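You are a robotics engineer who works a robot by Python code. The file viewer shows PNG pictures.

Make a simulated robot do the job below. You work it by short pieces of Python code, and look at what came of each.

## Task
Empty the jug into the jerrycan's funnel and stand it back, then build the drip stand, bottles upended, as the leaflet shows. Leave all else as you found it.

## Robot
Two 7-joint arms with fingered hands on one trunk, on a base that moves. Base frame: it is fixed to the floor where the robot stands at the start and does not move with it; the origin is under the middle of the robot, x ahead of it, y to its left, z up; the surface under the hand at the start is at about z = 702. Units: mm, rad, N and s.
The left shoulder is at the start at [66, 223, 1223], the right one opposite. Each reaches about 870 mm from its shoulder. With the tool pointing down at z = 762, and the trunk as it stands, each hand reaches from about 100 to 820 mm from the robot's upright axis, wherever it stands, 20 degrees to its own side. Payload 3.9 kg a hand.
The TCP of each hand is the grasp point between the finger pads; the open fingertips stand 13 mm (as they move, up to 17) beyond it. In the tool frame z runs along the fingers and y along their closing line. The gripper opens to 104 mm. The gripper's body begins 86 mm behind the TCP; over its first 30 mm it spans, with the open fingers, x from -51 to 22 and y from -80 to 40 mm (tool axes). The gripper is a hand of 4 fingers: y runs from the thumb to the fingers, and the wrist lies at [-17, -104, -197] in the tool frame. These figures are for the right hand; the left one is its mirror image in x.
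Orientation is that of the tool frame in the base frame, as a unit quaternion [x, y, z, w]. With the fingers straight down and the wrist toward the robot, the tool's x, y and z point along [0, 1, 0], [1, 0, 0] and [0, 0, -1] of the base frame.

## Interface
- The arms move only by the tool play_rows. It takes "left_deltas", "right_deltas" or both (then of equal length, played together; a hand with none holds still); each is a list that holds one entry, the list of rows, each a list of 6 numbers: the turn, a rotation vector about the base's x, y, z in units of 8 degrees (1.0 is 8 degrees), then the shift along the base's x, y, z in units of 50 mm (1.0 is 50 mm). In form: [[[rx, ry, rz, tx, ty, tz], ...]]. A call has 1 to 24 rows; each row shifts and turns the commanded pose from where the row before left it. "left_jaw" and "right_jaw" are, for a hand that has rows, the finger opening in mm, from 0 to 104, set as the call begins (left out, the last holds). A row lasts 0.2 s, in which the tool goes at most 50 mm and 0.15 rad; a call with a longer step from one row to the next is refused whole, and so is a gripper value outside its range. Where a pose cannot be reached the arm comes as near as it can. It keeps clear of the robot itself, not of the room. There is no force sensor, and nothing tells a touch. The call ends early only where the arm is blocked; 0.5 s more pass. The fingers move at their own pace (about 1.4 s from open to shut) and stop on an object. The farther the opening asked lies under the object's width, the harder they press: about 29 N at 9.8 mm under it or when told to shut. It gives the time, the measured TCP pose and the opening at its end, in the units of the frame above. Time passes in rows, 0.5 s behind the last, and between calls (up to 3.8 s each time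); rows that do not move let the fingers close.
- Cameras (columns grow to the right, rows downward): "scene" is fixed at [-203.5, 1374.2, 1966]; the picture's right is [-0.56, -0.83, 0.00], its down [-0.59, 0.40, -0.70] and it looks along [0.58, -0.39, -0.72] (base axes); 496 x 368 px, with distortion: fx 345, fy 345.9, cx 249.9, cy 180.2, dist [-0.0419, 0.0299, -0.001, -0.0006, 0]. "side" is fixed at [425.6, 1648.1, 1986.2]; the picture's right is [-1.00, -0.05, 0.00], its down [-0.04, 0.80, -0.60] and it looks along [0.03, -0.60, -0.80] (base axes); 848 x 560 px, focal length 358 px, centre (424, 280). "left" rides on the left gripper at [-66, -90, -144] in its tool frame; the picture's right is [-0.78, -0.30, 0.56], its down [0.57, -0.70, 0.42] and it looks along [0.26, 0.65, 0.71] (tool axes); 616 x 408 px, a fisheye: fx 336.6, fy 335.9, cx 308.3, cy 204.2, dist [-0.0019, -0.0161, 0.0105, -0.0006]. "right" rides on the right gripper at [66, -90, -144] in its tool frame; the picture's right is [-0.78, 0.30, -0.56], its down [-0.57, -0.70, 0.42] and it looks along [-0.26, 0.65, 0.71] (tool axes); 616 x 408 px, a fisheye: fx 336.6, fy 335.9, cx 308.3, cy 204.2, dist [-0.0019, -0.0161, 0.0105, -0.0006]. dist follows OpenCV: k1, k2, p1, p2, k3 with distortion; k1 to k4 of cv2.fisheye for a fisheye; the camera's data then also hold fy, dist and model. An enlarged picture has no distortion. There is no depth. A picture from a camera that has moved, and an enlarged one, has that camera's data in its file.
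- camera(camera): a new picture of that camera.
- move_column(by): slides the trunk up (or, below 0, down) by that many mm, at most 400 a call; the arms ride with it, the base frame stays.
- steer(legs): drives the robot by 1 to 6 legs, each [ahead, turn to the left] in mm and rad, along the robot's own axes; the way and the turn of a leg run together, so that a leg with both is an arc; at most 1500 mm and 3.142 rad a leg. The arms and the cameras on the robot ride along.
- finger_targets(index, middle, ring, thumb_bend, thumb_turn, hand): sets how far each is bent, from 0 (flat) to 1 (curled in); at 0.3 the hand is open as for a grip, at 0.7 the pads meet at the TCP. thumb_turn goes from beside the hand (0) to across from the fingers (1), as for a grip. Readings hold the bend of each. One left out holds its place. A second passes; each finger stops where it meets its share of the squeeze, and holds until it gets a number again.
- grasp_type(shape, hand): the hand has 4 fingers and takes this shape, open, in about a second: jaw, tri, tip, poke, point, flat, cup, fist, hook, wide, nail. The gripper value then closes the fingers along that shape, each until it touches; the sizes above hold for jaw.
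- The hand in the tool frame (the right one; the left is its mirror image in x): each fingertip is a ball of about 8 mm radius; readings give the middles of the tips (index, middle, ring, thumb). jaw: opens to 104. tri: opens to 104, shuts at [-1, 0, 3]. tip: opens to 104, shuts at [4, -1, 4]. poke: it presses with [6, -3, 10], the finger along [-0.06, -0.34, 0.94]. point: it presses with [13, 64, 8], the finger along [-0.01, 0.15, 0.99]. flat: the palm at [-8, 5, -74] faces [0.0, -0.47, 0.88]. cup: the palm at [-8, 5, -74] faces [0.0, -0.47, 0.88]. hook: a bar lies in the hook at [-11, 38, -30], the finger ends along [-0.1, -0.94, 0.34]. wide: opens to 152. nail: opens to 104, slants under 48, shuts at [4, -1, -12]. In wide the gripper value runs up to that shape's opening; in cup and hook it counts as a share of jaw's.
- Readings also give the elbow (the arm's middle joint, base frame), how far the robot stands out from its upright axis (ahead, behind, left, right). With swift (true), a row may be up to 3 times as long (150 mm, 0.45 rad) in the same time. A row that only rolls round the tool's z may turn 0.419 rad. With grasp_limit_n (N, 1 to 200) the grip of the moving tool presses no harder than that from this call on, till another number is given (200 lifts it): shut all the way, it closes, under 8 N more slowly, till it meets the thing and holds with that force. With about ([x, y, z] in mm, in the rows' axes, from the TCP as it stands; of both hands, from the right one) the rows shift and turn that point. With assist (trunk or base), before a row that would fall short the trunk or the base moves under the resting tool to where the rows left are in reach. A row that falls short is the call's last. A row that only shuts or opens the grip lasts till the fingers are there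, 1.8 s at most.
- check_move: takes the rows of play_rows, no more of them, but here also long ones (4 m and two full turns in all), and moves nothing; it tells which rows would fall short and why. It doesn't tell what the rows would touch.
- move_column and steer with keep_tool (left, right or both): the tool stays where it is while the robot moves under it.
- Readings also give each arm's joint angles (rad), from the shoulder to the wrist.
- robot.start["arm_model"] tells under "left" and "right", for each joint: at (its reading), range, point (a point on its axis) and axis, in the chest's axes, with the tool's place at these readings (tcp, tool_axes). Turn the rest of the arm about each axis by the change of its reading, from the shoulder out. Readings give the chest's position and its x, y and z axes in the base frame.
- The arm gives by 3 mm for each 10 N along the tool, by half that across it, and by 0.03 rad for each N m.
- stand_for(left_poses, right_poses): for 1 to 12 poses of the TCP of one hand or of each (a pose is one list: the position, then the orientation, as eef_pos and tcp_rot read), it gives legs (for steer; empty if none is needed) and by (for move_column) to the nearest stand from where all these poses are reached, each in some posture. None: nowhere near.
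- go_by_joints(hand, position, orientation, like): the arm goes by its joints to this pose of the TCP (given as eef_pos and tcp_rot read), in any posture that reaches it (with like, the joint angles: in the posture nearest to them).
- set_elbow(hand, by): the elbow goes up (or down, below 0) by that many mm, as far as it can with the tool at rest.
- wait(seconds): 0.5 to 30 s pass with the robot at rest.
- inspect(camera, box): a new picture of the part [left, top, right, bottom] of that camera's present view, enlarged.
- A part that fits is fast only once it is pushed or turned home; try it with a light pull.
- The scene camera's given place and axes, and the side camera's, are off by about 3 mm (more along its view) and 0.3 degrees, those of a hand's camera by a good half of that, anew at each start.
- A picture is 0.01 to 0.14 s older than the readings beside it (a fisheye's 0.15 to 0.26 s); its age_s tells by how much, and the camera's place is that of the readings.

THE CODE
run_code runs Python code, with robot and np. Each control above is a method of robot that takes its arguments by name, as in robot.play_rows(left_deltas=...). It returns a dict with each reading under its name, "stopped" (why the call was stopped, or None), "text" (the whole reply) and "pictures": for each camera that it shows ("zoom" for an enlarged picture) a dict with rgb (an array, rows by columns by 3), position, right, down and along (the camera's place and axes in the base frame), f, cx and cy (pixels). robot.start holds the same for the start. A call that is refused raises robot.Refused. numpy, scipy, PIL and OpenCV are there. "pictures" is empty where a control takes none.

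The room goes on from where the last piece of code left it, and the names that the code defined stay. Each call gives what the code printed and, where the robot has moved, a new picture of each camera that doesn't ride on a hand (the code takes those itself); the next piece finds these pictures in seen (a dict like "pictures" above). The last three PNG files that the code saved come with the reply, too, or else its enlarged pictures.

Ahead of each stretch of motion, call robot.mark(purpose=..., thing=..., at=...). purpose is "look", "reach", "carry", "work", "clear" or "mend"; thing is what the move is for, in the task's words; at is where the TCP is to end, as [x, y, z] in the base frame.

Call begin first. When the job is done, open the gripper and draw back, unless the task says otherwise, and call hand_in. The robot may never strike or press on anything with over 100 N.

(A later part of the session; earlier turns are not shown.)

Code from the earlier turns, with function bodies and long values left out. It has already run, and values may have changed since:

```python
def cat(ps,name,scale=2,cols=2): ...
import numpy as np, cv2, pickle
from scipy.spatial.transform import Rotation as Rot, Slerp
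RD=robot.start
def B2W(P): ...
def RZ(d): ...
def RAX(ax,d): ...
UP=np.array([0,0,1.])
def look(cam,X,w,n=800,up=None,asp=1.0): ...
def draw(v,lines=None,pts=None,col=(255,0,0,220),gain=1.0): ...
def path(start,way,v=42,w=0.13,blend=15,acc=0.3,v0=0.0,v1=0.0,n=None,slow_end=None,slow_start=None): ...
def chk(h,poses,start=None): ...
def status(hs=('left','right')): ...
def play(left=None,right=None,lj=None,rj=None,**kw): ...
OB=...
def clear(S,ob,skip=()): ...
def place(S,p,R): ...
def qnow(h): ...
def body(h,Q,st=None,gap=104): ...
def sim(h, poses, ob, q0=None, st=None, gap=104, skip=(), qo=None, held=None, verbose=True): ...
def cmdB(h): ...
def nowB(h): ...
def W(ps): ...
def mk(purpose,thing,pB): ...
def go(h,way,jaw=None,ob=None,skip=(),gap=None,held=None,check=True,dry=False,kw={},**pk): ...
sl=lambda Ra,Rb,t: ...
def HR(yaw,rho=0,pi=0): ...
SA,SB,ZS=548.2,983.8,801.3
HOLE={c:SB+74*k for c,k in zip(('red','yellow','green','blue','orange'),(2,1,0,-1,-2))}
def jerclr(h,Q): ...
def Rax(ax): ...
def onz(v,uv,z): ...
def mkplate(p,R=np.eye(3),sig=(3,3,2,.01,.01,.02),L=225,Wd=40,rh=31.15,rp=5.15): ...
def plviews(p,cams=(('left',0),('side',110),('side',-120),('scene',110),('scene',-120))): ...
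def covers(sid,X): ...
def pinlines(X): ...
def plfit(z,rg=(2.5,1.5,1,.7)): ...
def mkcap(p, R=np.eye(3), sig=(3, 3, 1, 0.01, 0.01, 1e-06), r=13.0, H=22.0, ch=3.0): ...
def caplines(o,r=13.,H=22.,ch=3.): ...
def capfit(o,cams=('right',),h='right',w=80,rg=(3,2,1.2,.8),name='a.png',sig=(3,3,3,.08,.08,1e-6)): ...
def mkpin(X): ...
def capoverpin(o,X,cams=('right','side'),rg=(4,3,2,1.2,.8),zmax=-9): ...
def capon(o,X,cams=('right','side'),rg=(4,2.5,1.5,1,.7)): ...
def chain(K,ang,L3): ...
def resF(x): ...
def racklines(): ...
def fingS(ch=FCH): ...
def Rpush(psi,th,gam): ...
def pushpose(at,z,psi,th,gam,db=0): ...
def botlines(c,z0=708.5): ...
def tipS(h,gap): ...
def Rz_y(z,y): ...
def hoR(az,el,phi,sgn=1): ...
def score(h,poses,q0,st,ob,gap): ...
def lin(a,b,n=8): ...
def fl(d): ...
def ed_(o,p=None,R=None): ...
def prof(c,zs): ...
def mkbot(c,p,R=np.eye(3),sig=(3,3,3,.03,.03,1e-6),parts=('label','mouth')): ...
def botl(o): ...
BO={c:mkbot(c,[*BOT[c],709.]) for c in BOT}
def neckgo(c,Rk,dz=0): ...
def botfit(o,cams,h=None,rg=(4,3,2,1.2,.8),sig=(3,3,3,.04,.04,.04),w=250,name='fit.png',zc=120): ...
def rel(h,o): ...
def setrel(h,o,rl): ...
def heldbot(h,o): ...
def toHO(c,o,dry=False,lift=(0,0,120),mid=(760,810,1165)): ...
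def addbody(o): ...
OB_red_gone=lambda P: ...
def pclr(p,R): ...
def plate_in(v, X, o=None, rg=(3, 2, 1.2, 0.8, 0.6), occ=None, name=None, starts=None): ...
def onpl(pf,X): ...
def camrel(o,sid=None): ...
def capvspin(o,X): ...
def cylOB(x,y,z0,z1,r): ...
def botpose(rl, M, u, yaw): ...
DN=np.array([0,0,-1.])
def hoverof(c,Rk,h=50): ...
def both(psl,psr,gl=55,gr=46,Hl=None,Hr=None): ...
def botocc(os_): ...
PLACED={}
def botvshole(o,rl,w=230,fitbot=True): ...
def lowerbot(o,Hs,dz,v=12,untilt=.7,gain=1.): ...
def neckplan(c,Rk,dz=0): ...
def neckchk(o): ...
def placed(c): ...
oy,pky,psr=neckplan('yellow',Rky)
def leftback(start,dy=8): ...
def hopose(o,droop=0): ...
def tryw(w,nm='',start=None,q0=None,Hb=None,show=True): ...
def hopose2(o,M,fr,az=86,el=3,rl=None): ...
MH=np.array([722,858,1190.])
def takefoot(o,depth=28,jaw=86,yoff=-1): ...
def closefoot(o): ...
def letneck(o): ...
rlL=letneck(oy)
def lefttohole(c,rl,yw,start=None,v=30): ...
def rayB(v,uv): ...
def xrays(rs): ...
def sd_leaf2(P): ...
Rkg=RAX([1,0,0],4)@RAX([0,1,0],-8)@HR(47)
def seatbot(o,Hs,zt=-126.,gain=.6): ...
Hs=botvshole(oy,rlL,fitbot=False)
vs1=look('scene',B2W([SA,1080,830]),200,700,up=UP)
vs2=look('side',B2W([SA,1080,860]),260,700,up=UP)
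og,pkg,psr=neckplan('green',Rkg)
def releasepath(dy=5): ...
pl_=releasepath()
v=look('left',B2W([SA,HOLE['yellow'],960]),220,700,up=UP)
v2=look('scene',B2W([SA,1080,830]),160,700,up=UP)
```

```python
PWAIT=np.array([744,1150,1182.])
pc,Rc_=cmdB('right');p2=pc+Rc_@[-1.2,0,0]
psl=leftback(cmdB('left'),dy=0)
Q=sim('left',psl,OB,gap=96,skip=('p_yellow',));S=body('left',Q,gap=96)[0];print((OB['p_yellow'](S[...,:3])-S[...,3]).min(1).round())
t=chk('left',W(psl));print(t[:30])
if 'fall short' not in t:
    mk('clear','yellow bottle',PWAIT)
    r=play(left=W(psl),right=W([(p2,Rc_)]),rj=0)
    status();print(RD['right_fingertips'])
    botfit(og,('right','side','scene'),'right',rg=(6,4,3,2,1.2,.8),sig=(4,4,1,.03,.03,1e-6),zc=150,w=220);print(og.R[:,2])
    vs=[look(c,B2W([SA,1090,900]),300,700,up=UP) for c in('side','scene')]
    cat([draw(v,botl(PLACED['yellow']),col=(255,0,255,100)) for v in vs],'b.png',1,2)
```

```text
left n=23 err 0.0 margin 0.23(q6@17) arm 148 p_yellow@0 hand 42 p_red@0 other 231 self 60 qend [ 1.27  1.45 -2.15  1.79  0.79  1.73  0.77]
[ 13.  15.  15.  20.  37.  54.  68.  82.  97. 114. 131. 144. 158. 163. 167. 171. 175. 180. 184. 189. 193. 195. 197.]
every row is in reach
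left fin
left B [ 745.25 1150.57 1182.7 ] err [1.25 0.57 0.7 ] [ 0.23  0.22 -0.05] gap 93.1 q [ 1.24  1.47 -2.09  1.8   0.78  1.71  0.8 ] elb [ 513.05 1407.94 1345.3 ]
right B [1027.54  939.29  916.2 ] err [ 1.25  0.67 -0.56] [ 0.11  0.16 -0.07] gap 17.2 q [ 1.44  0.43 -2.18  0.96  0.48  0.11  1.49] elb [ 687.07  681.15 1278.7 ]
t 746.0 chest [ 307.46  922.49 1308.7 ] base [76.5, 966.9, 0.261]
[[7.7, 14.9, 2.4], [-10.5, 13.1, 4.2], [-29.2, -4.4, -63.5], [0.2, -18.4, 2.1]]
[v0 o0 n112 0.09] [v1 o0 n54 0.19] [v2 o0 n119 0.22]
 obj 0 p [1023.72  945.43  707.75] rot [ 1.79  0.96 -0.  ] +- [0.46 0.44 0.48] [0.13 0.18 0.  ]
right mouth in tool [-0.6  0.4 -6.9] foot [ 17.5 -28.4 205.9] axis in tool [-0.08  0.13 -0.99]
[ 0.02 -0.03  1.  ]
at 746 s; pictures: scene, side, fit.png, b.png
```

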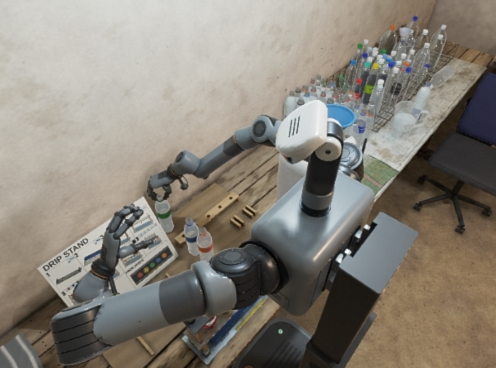

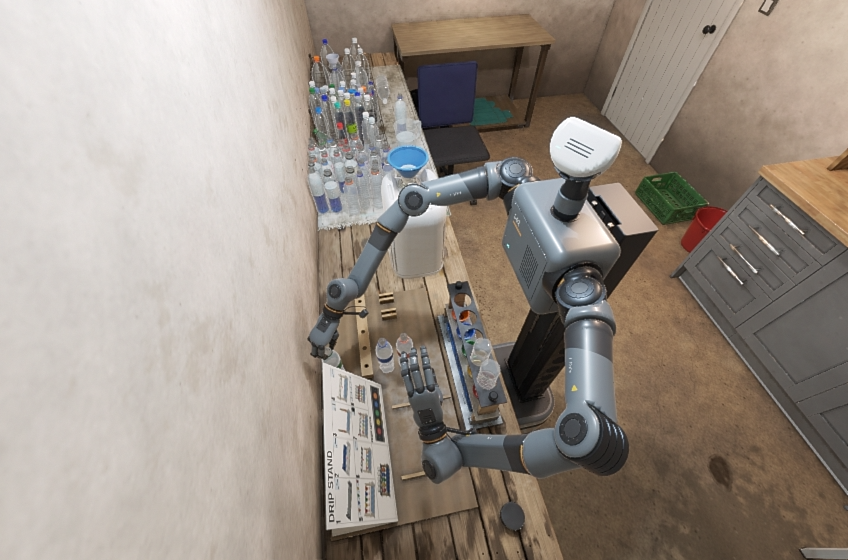

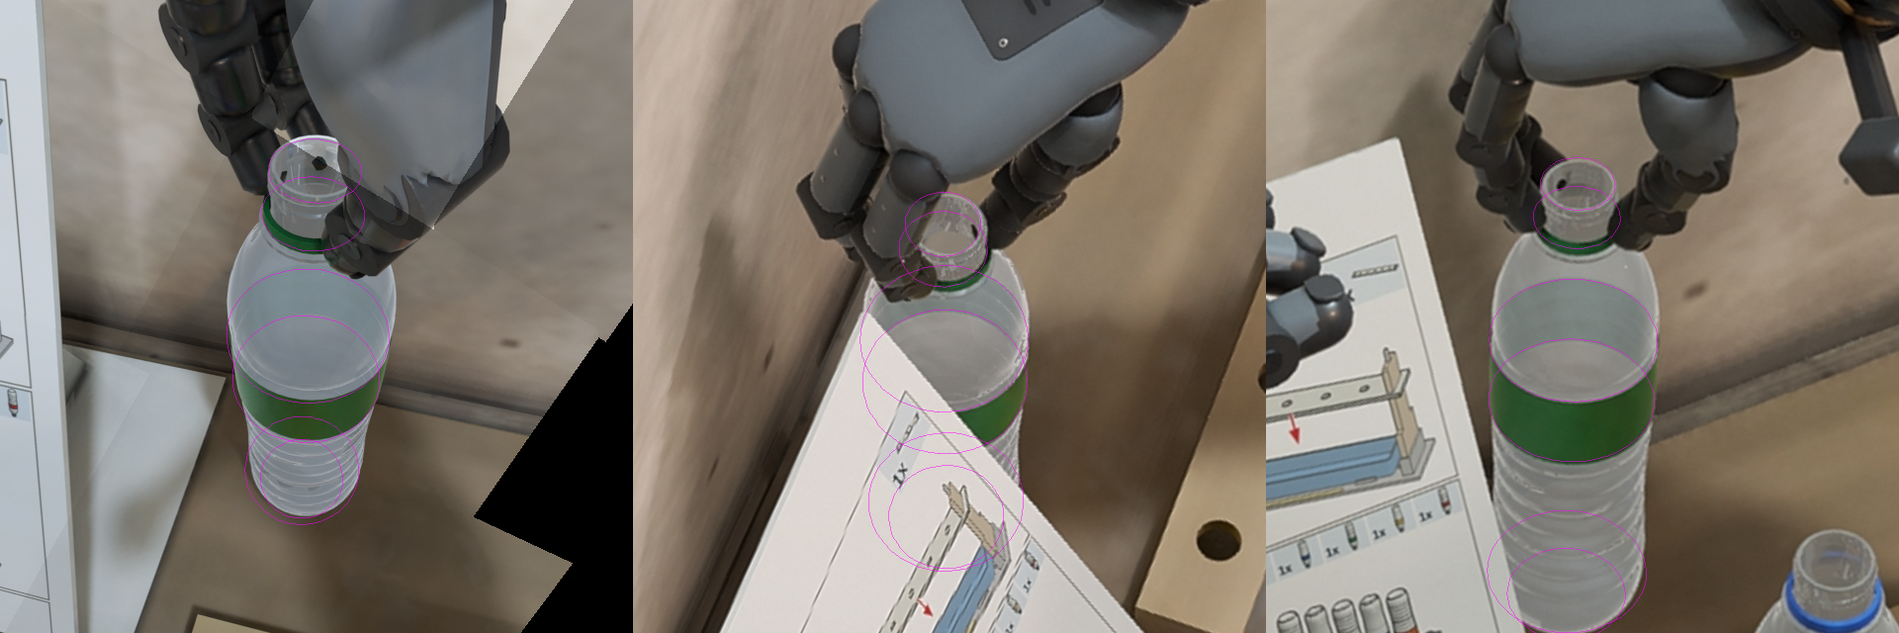

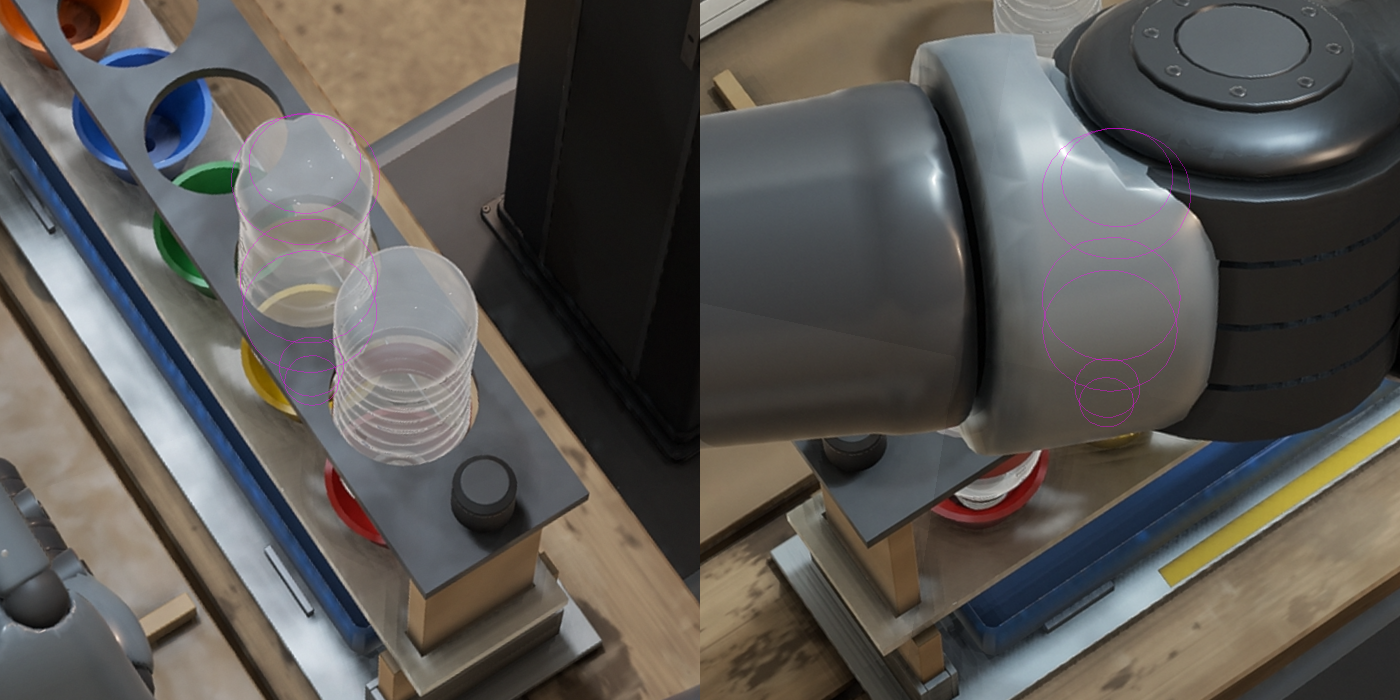

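```python
rl=rel('right',og);pc,Rc_=cmdB('right');mk('carry','green bottle',MH)
r=go('right',[(pc+[0,0,8],Rc_),(pc+[-10,-25,50],Rc_)],v=12,blend=5)
OB.pop('b_green',None);status(('right',));print(RD['right_fingertips'])
setrel('right',og,rl)
botfit(og,('right','side','scene'),'right',rg=(8,6,4,3,2,1.2,.8),sig=(6,6,2,.04,.04,1e-6),zc=130,w=260);print(og.R[:,2])
pc,Rc_=cmdB('right');Hb=heldbot('right',og)
for FR_ in (180,195):
  ph,Rh=hopose2(og,MH,FR_)
  for y1 in (0,30):
    R1=RZ(y1)@Rc_
    w=[(pc+[-40,-70,100],sl(Rc_,R1,.5)),(np.array([850,800,1190.]),sl(R1,Rh,.4)),(ph,Rh)]
    tryw(w,str((FR_,y1)),Hb=Hb)
```

```text
right B [1016.43  914.02  965.8 ] err [ 0.13  0.4  -0.96] [ 0.11  0.16 -0.07] gap 15.8 q [ 1.56  0.61 -2.18  1.21  0.44  0.07  1.51] elb [ 684.51  642.22 1327.  ]
t 748.0 chest [ 307.48  922.58 1308.7 ] base [76.5, 966.9, 0.261]
[[7.5, 15.4, 4.0], [-10.5, 13.1, 4.2], [-29.2, -4.4, -63.5], [1.2, -18.9, 2.8]]
[v0 o0 n116 0.09] [v1 o0 n107 0.16] [v2 o0 n122 0.18]
 obj 0 p [1018.15  926.19  756.93] rot [ 3.65 -0.48  0.04] +- [0.43 0.4  0.49] [0.12 0.16 0.  ]
right mouth in tool [-1.3 -0.3 -6.2] foot [ 17.7 -20.4 207.5] axis in tool [-0.09  0.09 -0.99]
[-0.01 -0.06  1.  ]
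(180, 0) n 30 jer 66.0 elb z 1221.0 held 49.0 wall hand 34.0 wall mg 0.33 left 65 [ 0.68  1.13 -1.    1.69 -0.23  1.58 -0.36]
(180, 30) n 29 jer 98.0 elb z 1317.0 held 49.0 wall hand 34.0 wall mg 0.31 left 65 [ 1.18  1.28 -1.66  1.77  0.06  1.56 -0.68]
(195, 0) n 31 jer 82.0 elb z 1238.0 held 49.0 wall hand 34.0 wall mg 0.33 left 65 [ 0.71  1.18 -0.98  1.73 -0.35  1.54 -0.52]
(195, 30) n 30 jer 118.0 elb z 1333.0 held 49.0 wall hand 34.0 wall mg 0.31 left 65 [ 1.23  1.34 -1.66  1.8  -0.05  1.48 -0.82]
at 748 s; pictures: scene, side, fit.png
```

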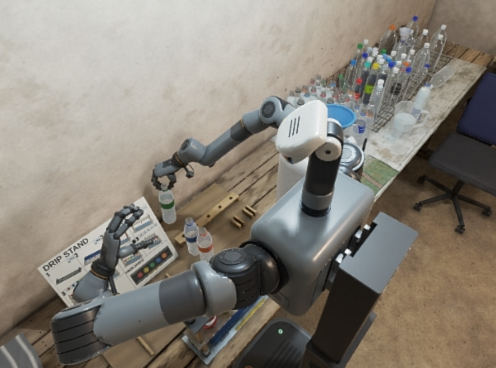

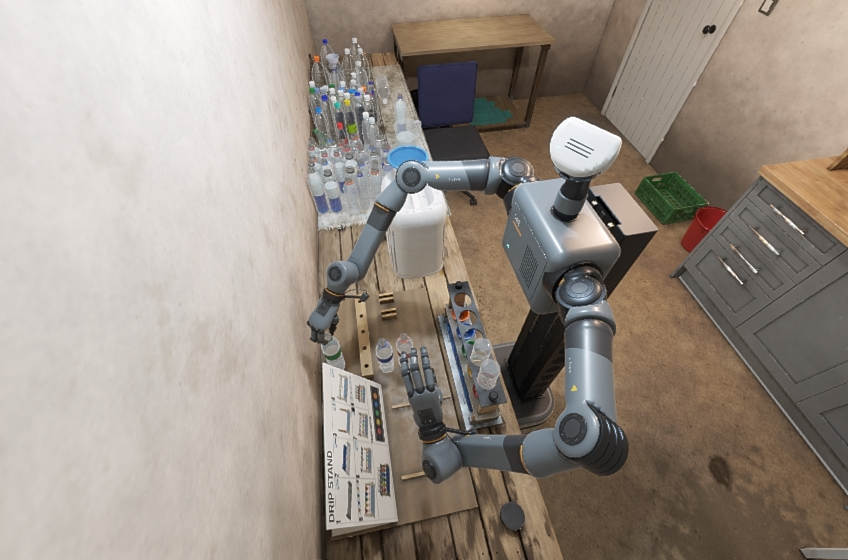

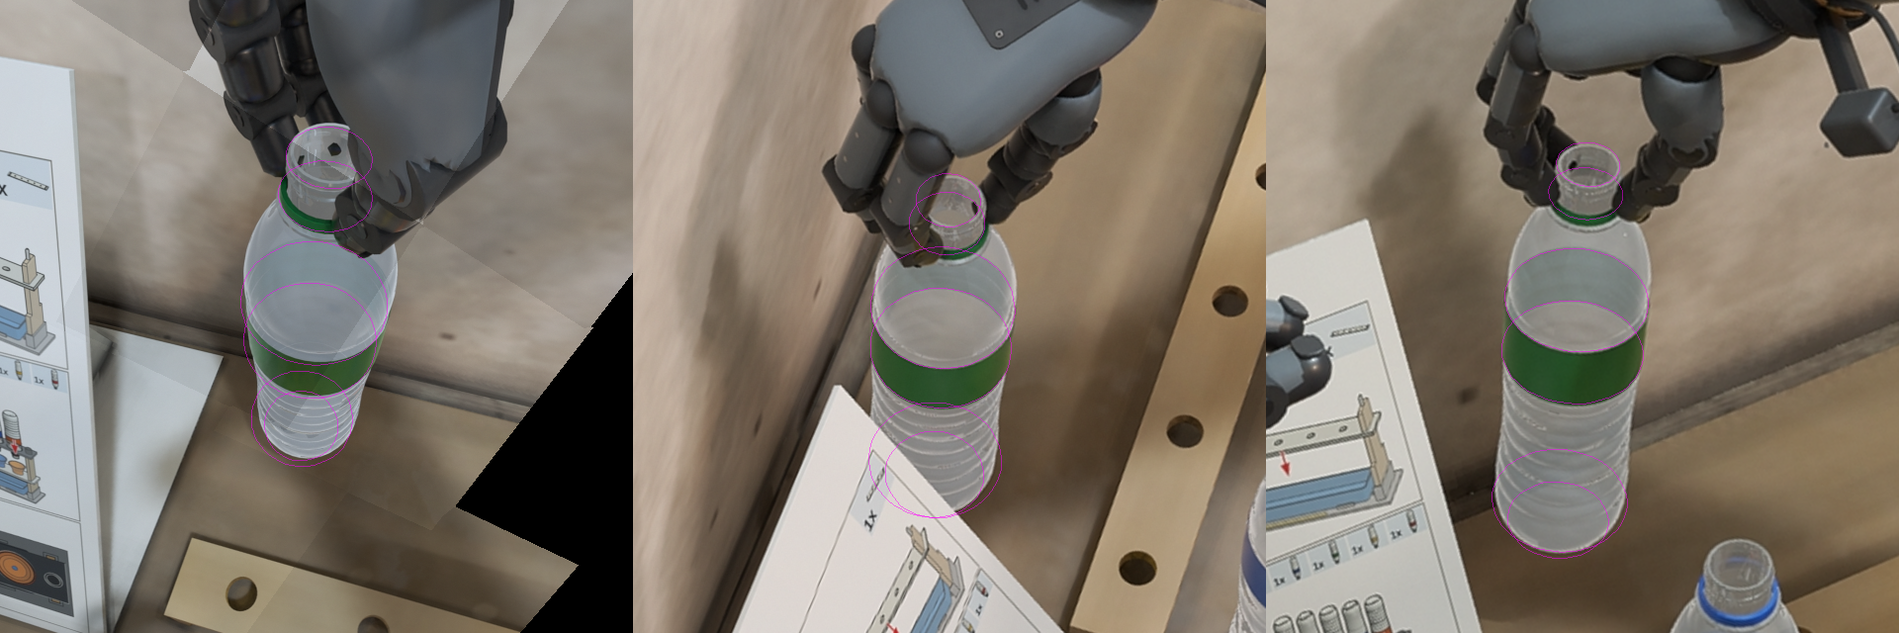

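```python
ph,Rh=hopose2(og,MH,185);R1=RZ(15)@Rc_
w=[(pc+[-40,-70,100],sl(Rc_,R1,.5)),(np.array([850,800,1190.]),sl(R1,Rh,.4)),(ph,Rh)]
ps,Q=tryw(w,Hb=Hb);rl=rel('right',og);print(np.abs(np.diff(Q,axis=0)).max(0).round(2))
t=chk('right',W(ps));print(t[:40])
def swing(o,ps,rl):
    r=play(right=W(ps));status();print(RD['right_fingertips'],jerclr('right',qnow('right')[None]))
    setrel('right',o,rl);addbody(o)
    # expect about 4 degrees of droop about the neck
    m=o.p+o.R[:,2]*205;a_=np.cross(o.R[:,2],[0,0,1.]);dR=Rot.from_rotvec(a_/np.linalg.norm(a_)*np.radians(4)).as_matrix();o.R=dR@o.R;o.p=m-o.R[:,2]*205
    botfit(o,('side','scene','left','right'),'right',rg=(10,8,6,4,3,2,1.2,.8),sig=(12,12,12,.06,.06,.06),zc=110,w=280);print(o.p,o.R[:,2])
if jerclr('right',Q).min()>35 and 'fall short' not in t: swing(og,ps,rl)
```

```text
n 30 jer 93.0 elb z 1296.0 held 49.0 wall hand 34.0 wall mg 0.32 left 65 [ 1.03  1.28 -1.46  1.76 -0.06  1.53 -0.64]
[0.08 0.12 0.1  0.09 0.06 0.08 0.11]
every row is in reach
right fingertips a
left B [ 745.62 1150.79 1182.6 ] err [1.62 0.79 0.6 ] [0.3  0.11 0.02] gap 93.1 q [ 1.22  1.48 -2.06  1.8   0.77  1.7   0.81] elb [ 508.95 1406.8  1341.1 ]
right B [ 721.71  857.92 1187.8 ] err [ 0.49 -0.46 -1.37] [-0.04 -0.08 -0.13] gap 15.3 q [ 1.04  1.28 -1.47  1.76 -0.05  1.53 -0.64] elb [ 563.27  466.88 1299.  ]
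t 754.7 chest [ 307.38  921.78 1309.1 ] base [76.5, 966.9, 0.261]
[[7.8, 15.4, 3.8], [-11.8, 13.6, 4.7], [-29.2, -4.4, -63.5], [1.7, -19.0, 3.5]] [102.45]
[v0 o0 n115 0.31] [v1 o0 n107 0.11] [v2 o0 n106 0.36] [v3 o0 n145 0.14]
 obj 0 p [ 741.84 1067.67 1193.29] rot [  33.66 -103.93   97.6 ] +- [0.22 0.25 0.39] [0.31 3.25 0.08]
right mouth in tool [-2.1  3.7 -4.1] foot [ 24.4 -24.1 208. ] axis in tool [-0.12  0.13 -0.98]
[ 741.84 1067.67 1193.29] [-0.11 -0.99 -0.02]
at 755 s; pictures: scene, side, fit.png
```

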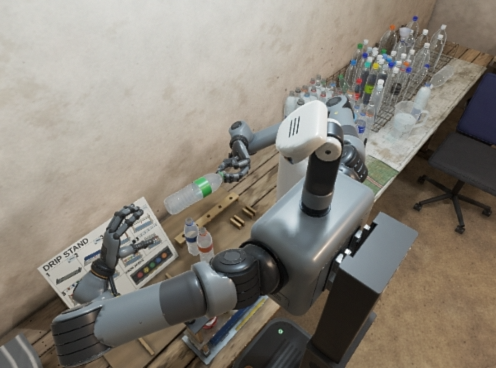

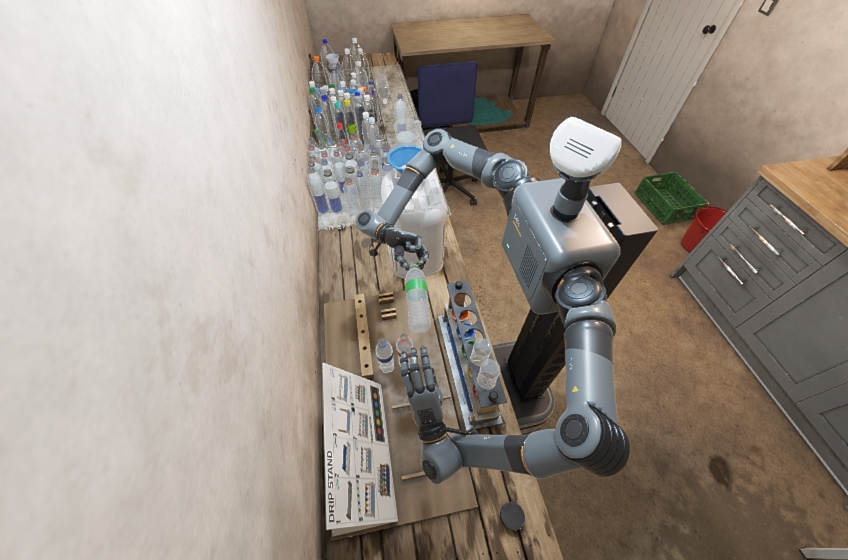

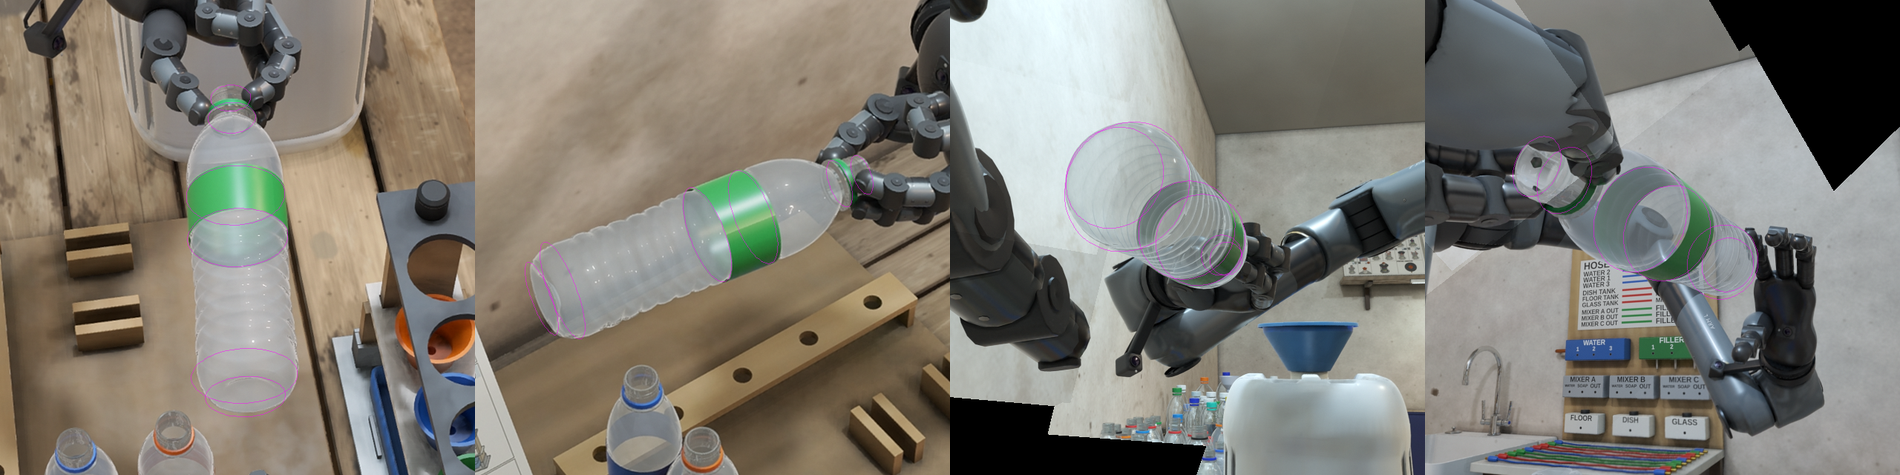

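```python
def refit_neck(o,mt):
    pn,Rn=nowB('right');m=pn+Rn@np.array(mt);lab=o.p+o.R[:,2]*122;ax=(m-lab)/np.linalg.norm(m-lab)
    cr=np.cross(o.R[:,2],ax);o.R=Rot.from_rotvec(cr).as_matrix()@o.R;o.p=m-ax*215.5
    botfit(o,('side','scene','left','right'),'right',rg=(4,3,2,1.2,.8),sig=(4,4,4,.02,.02,.02),zc=110,w=280);print(o.p,o.R[:,2])
refit_neck(og,(-1.3,-.3,-6.2))
```

```text
[v0 o0 n108 0.20] [v1 o0 n107 0.14] [v2 o0 n106 0.33] [v3 o0 n145 0.23]
 obj 0 p [ 740.96 1068.15 1194.45] rot [  34.17 -104.51   97.53] +- [0.23 0.25 0.38] [0.15 1.14 0.09]
right mouth in tool [-1.2  3.2 -3.8] foot [ 23.2 -23.3 208.6] axis in tool [-0.11  0.12 -0.99]
[ 740.96 1068.15 1194.45] [-0.1  -0.99 -0.03]
at 755 s; pictures: fit.png
```

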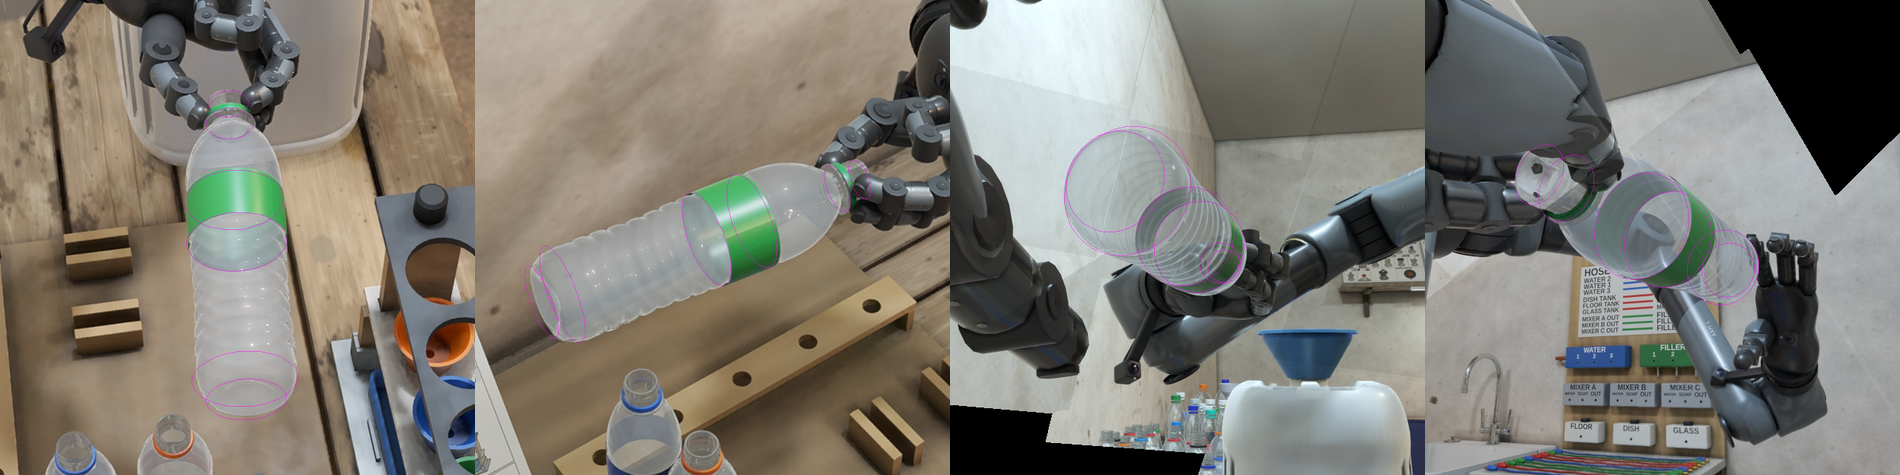

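```python
takefoot(og)
```

```text
[v0 o0 n104 0.23] [v1 o0 n103 0.17] [v2 o0 n131 0.15] [v3 o0 n141 0.19]
 obj 0 p [ 741.52 1068.28 1194.58] rot [  33.86 -104.41   97.4 ] +- [0.21 0.24 0.34] [0.15 1.13 0.08]
left mouth in tool [  0.2  -0.3 186.8] foot [  1.6  -0.6 -28.7] axis in tool [-0.01  0.    1.  ]
[[-10.5, 50.1, 4.4], [10.9, 51.5, 4.0], [33.8, 50.9, 1.4], [-0.3, -51.5, 3.0]]
at 757 s; pictures: scene, side, fit.png
```

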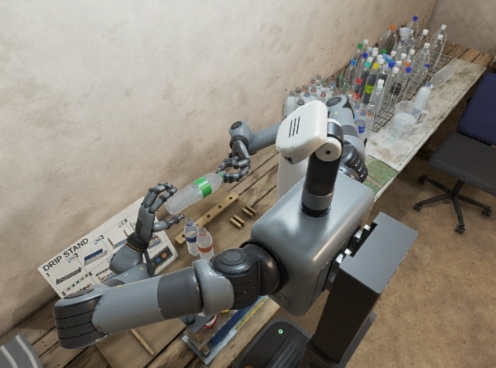

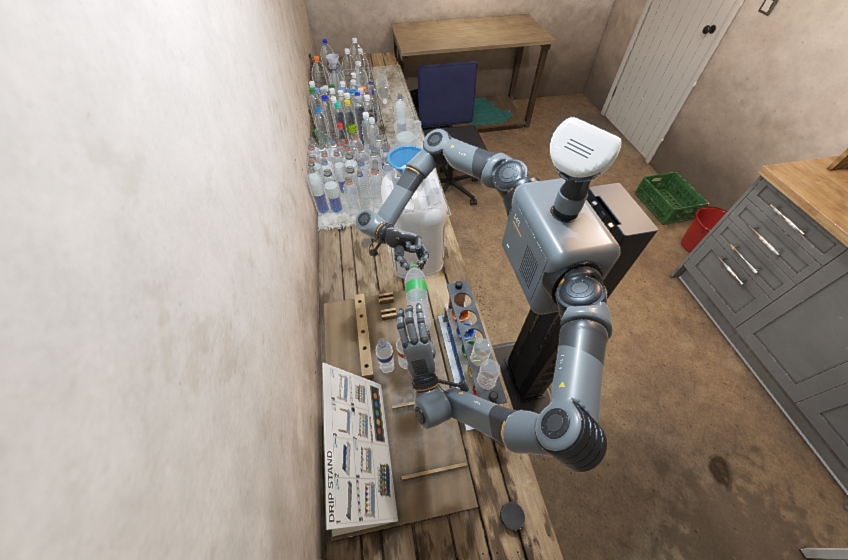

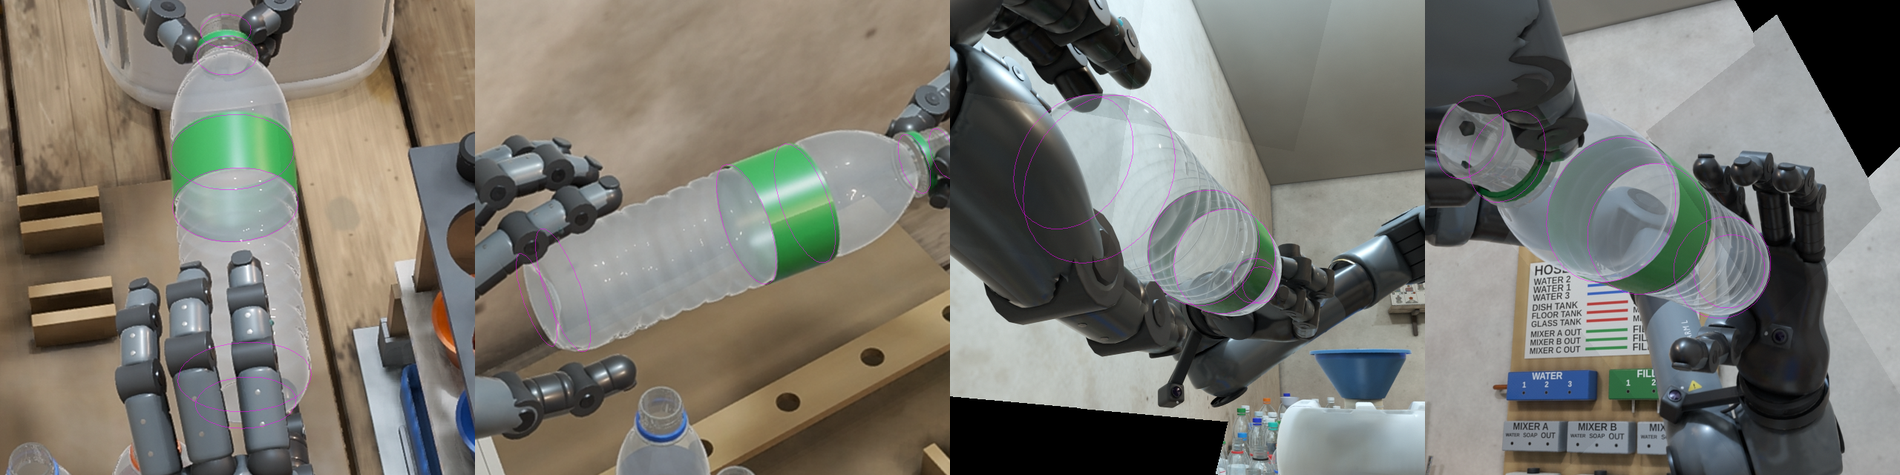

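```python
closefoot(og)
T_=np.array(RD['left_fingertips']);okg=48<RD['left_finger_gap']<57 and abs(T_[0,1]-T_[1,1])<5
print(okg)
if okg: rlL=letneck(og)
```

```text
[[-10.0, 40.3, 6.8], [10.2, 40.5, 6.8], [33.8, 50.9, 1.4], [-4.0, -27.0, 6.1]] [0.43, 0.43, 0.37, 0.64, 0.98] 52.1
[v0 o0 n116 0.38] [v1 o0 n105 0.14] [v2 o0 n134 0.22] [v3 o0 n108 0.14]
 obj 0 p [ 743.26 1067.13 1202.11] rot [  33.95 -106.55   95.64] +- [0.21 0.24 0.35] [0.28 2.26 0.12]
left mouth in tool [ -0.1   0.2 187.9] foot [  1.4   7.2 -27.5] axis in tool [-0.01 -0.03  1.  ]
[[7.8, 15.4, 3.8], [-11.5, 13.1, 3.4], [-29.2, -4.4, -63.5], [1.7, -19.0, 3.5]]
True
[[-10.5, 39.3, 6.7], [10.6, 38.2, 7.4], [33.8, 50.9, 1.4], [-4.4, -25.8, 5.5]] [[9.7, 33.2, 4.5], [-10.7, 32.7, 3.7], [-30.0, -6.7, -54.3], [0.1, -34.5, 3.0]]
[v0 o0 n114 0.29] [v1 o0 n93 0.23] [v2 o0 n136 0.24] [v3 o0 n115 0.30]
 obj 0 p [ 742.93 1066.81 1203.96] rot [  34.4  -106.76   95.79] +- [0.21 0.25 0.36] [0.28 2.25 0.16]
left mouth in tool [  1.2   1.6 187.9] foot [  0.6   8.8 -27.5] axis in tool [ 0.   -0.03  1.  ]
at 762 s; pictures: scene, side, fit.png
```

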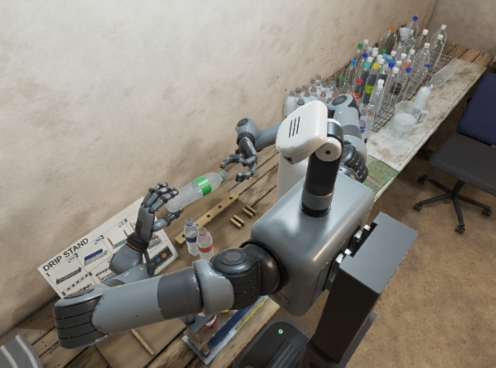

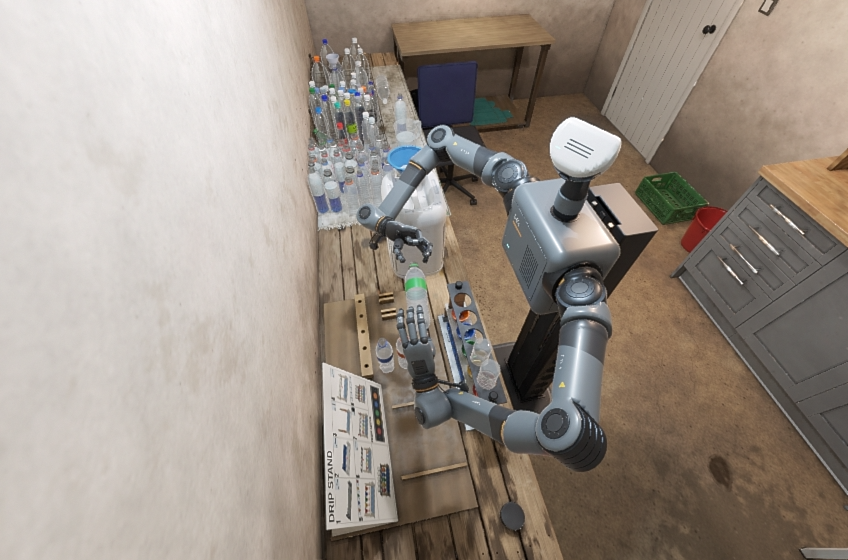

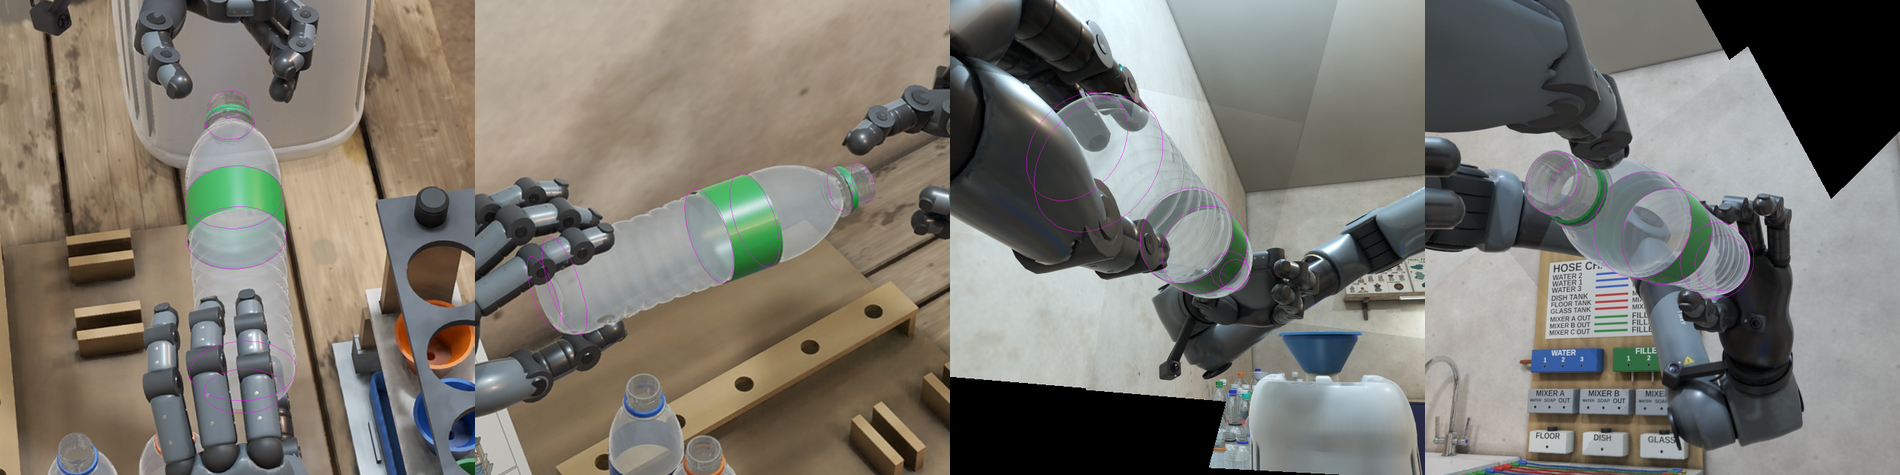

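```python
ob_=mkbot('blue',BO['blue'].p.copy());botfit(ob_,('side','scene'),sig=(4,4,1,1e-6,1e-6,1e-6),zc=150,w=200,name='a.png');print(ob_.p,BO['blue'].p)
Hl=heldbot('left',og)
for yw in (160,175,190,205):
    psl=lefttohole('green',rlL,yw);print(yw);Q=sim('left',psl+[botpose(rlL,[SA,HOLE['green'],z],DN,yw) for z in (900,850,805)],OB,gap=55)
    Hs=np.array([place(Hl,*x) for x in psl]);cc,nn=clear(Hs,OB,('plate',));print('   held',cc.min().round(),nn[cc.argmin()])
pc,Rc_=cmdB('right')
for lean,yaw in ((0,90),(0,105),(0,120)):
    Rkb=RAX([0,1,0],-lean)@HR(yaw);ph=hoverof('blue',Rkb)
    psr=path(cmdB('right'),[(np.array([800,790,1150.]),sl(Rc_,Rkb,.45)),(ph+[0,-25,60],sl(Rc_,Rkb,.95)),(ph,Rkb)],v=42,blend=40)
    print(lean,yaw,ph);Q=sim('right',psr+[(ph-[0,0,z],Rkb) for z in (25,50)],OB,gap=46,skip=('b_blue',))
    both(lefttohole('green',rlL,185),psr,Hl=Hl)
```

```text
[v0 o0 n132 0.21] [v1 o0 n120 0.21]
 obj 0 p [846.2  938.75 708.05] rot [0. 0. 0.] +- [0.26 0.31 0.55] [0. 0. 0.]
[846.2  938.75 708.05] [845.33 938.77 708.04]
160
left n=32 err 0.0 margin 0.21(q6@13) arm 168 p_red@0 hand 18 p_yellow@31 other 37 self 50 qend [ 1.77  0.64 -2.07  1.97 -0.87  1.18  0.82]
   held 12.0 p_yellow
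175
left n=30 err 0.0 margin 0.33(q6@11) arm 162 p_yellow@29 hand 26 p_yellow@29 other 66 self 55 qend [ 1.77  0.73 -2.13  2.02 -0.79  1.06  0.92]
   held 12.0 p_yellow
190
left n=29 err 0.0 margin 0.29(q4@25) arm 153 p_yellow@28 hand 34 p_yellow@28 other 93 self 57 qend [ 1.77  0.84 -2.18  2.07 -0.73  0.93  1.02]
   held 12.0 p_yellow
205
left n=28 err 0.0 margin 0.22(q4@24) arm 144 p_yellow@27 hand 24 p_yellow@27 other 86 self 57 qend [ 1.76  0.94 -2.23  2.14 -0.7   0.78  1.13]
   held 12.0 p_yellow
0 90 [844.63 939.77 967.04]
right n=23 err 0.0 margin 0.42(q6@0) arm 88 jer@3 hand 46 b_orange@22 other 123 self 219 qend [ 1.5   0.67 -2.12  1.37 -0.21  0.46  1.52]
left n=26 err 0.0 margin 0.32(q4@25) arm 169 p_red@0 hand 109 p_yellow@25 other 132 self 57 held 9 plate@25 qend [ 2.02  1.04 -2.02  2.2  -0.58  1.23  1.06]
right n=26 err 0.0 margin 0.42(q6@0) arm 88 jer@3 hand 35 b_blue@23 other 125 self 219 qend [ 1.62  0.74 -2.14  1.46 -0.22  0.49  1.59]
n 26 arms apart [ 21  15  13  27  49  72  91 108 123 128 126 122 118 116 117 122 126 133 130 133 144 154 160 166 170 172] jer 88.0
0 105 [844.39 939.55 967.04]
right n=22 err 0.0 margin 0.42(q6@0) arm 92 jer@1 hand 37 b_orange@21 other 122 self 219 qend [ 1.45  0.61 -2.05  1.2  -0.3   0.72  1.38]
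left n=26 err 0.0 margin 0.32(q4@25) arm 169 p_red@0 hand 109 p_yellow@25 other 137 self 57 held 9 plate@25 qend [ 2.02  1.04 -2.02  2.2  -0.58  1.23  1.06]
right n=26 err 0.0 margin 0.42(q6@0) arm 92 jer@1 hand 35 b_blue@24 other 125 self 219 qend [ 1.56  0.68 -2.05  1.3  -0.31  0.74  1.45]
n 26 arms apart [ 21  15  15  30  52  75  95 112 124 126 122 117 114 113 116 123 130 141 138 137 149 158 164 170 175 177] jer 92.0
0 120 [844.22 939.28 967.04]
right n=21 err 0.0 margin 0.42(q6@0) arm 93 jer@0 hand 29 b_orange@20 other 124 self 219 qend [ 1.42  0.52 -2.01  1.02 -0.36  0.96  1.21]
left n=26 err 0.0 margin 0.32(q4@25) arm 169 p_red@0 hand 109 p_yellow@25 other 134 self 57 held 9 plate@25 qend [ 2.02  1.04 -2.02  2.2  -0.58  1.23  1.06]
right n=26 err 0.0 margin 0.42(q6@0) arm 93 jer@0 hand 35 b_blue@19 other 125 self 219 qend [ 1.52  0.6  -2.    1.13 -0.37  0.98  1.28]
n 26 arms apart [ 21  15  16  32  55  80 100 116 124 123 118 114 111 111 116 128 138 143 137 134 145 155 161 166 171 173] jer 93.0
at 762 s; pictures: a.png
```

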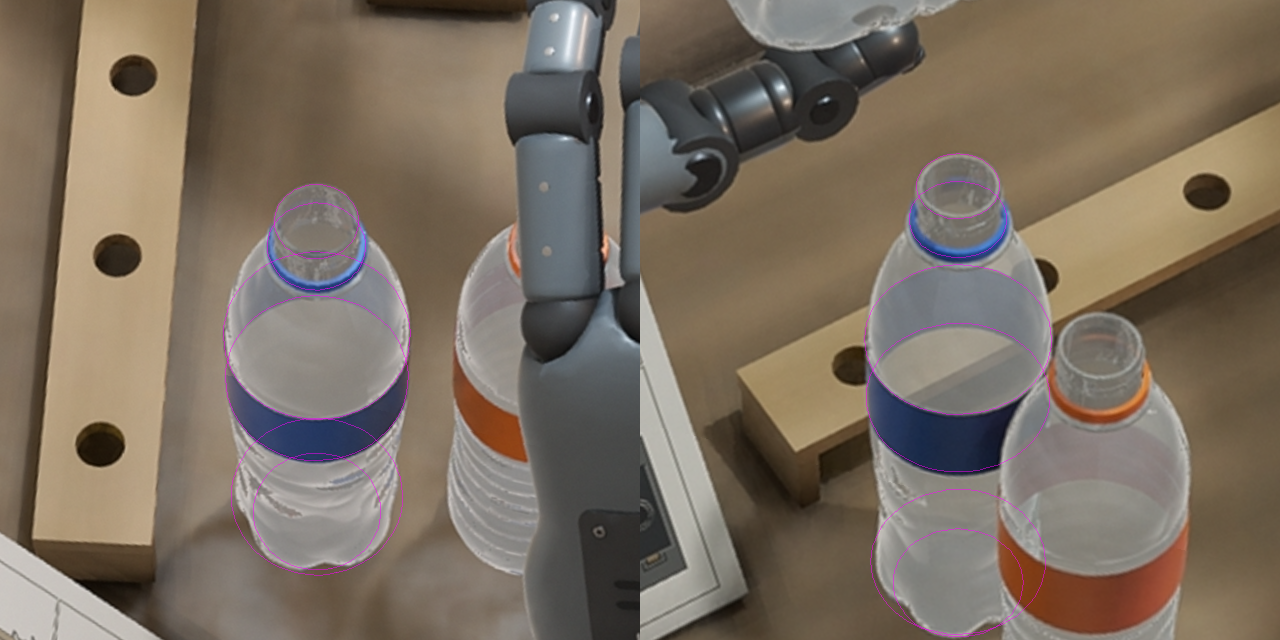

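```python
BO['blue'].p=(ob_.p+BO['blue'].p)/2
Rkb=HR(105);phb=hoverof('blue',Rkb)
psr=path(cmdB('right'),[(np.array([800,790,1150.]),sl(Rc_,Rkb,.45)),(phb+[0,-25,60],sl(Rc_,Rkb,.95)),(phb,Rkb)],v=40,w=.12,blend=40,slow_end=(20,15))
YW=187;psl=[cmdB('left')]*2+lefttohole('green',rlL,YW)
psl,psr=both(psl,psr,Hl=Hl)
t1=chk('left',W(psl));t2=chk('right',W(psr));print(t1[:30],t2[:30])
if 'fall short' not in t1+t2:
    mk('carry','green bottle',botpose(rlL,[SA,HOLE['green'],804],DN,YW)[0])
    r=play(left=W(psl),right=W(psr),rj=46);status();print(RD['left_fingertips'])
    Hs=botvshole(og,rlL)
```

```text
left n=28 err 0.0 margin 0.31(q4@27) arm 165 p_red@0 hand 109 p_yellow@27 other 140 self 57 held 9 plate@27 qend [ 2.02  1.05 -2.03  2.21 -0.58  1.21  1.08]
right n=28 err 0.0 margin 0.42(q6@0) arm 92 jer@1 hand 35 b_blue@26 other 127 self 219 qend [ 1.56  0.68 -2.05  1.3  -0.31  0.74  1.45]
n 28 arms apart [ 22  21  16  15  26  45  66  86 103 111 114 112 110 109 109 112 120 128 135 144 141 140 153 161 168 173 178 180] jer 92.0
every row is in reach
left fin every row is in reach
right fi
left B [ 555.33  984.15 1131.4 ] err [-0.64 -1.33 -1.33] [-0.28 -0.12  0.15] gap 50.5 q [ 2.03  1.05 -2.04  2.21 -0.58  1.19  1.07] elb [ 599.55 1285.78 1476.4 ]
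right B [843.87 939.47 966.5 ] err [-0.96 -0.07 -0.54] [ 0.   -0.23  0.01] gap 45.3 q [ 1.55  0.68 -2.05  1.29 -0.32  0.74  1.45] elb [ 682.11  624.27 1337.7 ]
t 768.4 chest [ 307.36  922.51 1311.1 ] base [76.5, 967.0, 0.261]
[[-10.5, 39.3, 6.7], [10.6, 38.2, 7.4], [33.8, 50.9, 1.4], [-4.4, -25.8, 5.5]]
[v0 o0 n135 0.16]
 obj 0 p [ 544.69  980.02 1159.88] rot [ 84.4  158.06   1.61] +- [0.69 0.58 0.64] [0.17 0.25 1.14]
left mouth in tool [  0.9   0.3 187.1] foot [  2.8  12.  -28.1] axis in tool [-0.01 -0.05  1.  ]
[v0 o0 n321 0.04]
 obj 0 p [548.52 983.24 932.12] rot [ 0.24 -0.03  0.02] +- [0.04 0.06 0.19] [0.08 0.13 0.02]
hole seen [548.92 984.05 932.32] | axis off hole at mouth [ 0.3 -2.1 12.1] at shoulder [-1.1 -2.7 77.6] at 90 [ -2.3  -3.2 137.6] tilt [0.02 0.01]
at 768 s; pictures: scene, side, a.png, fit.png
```

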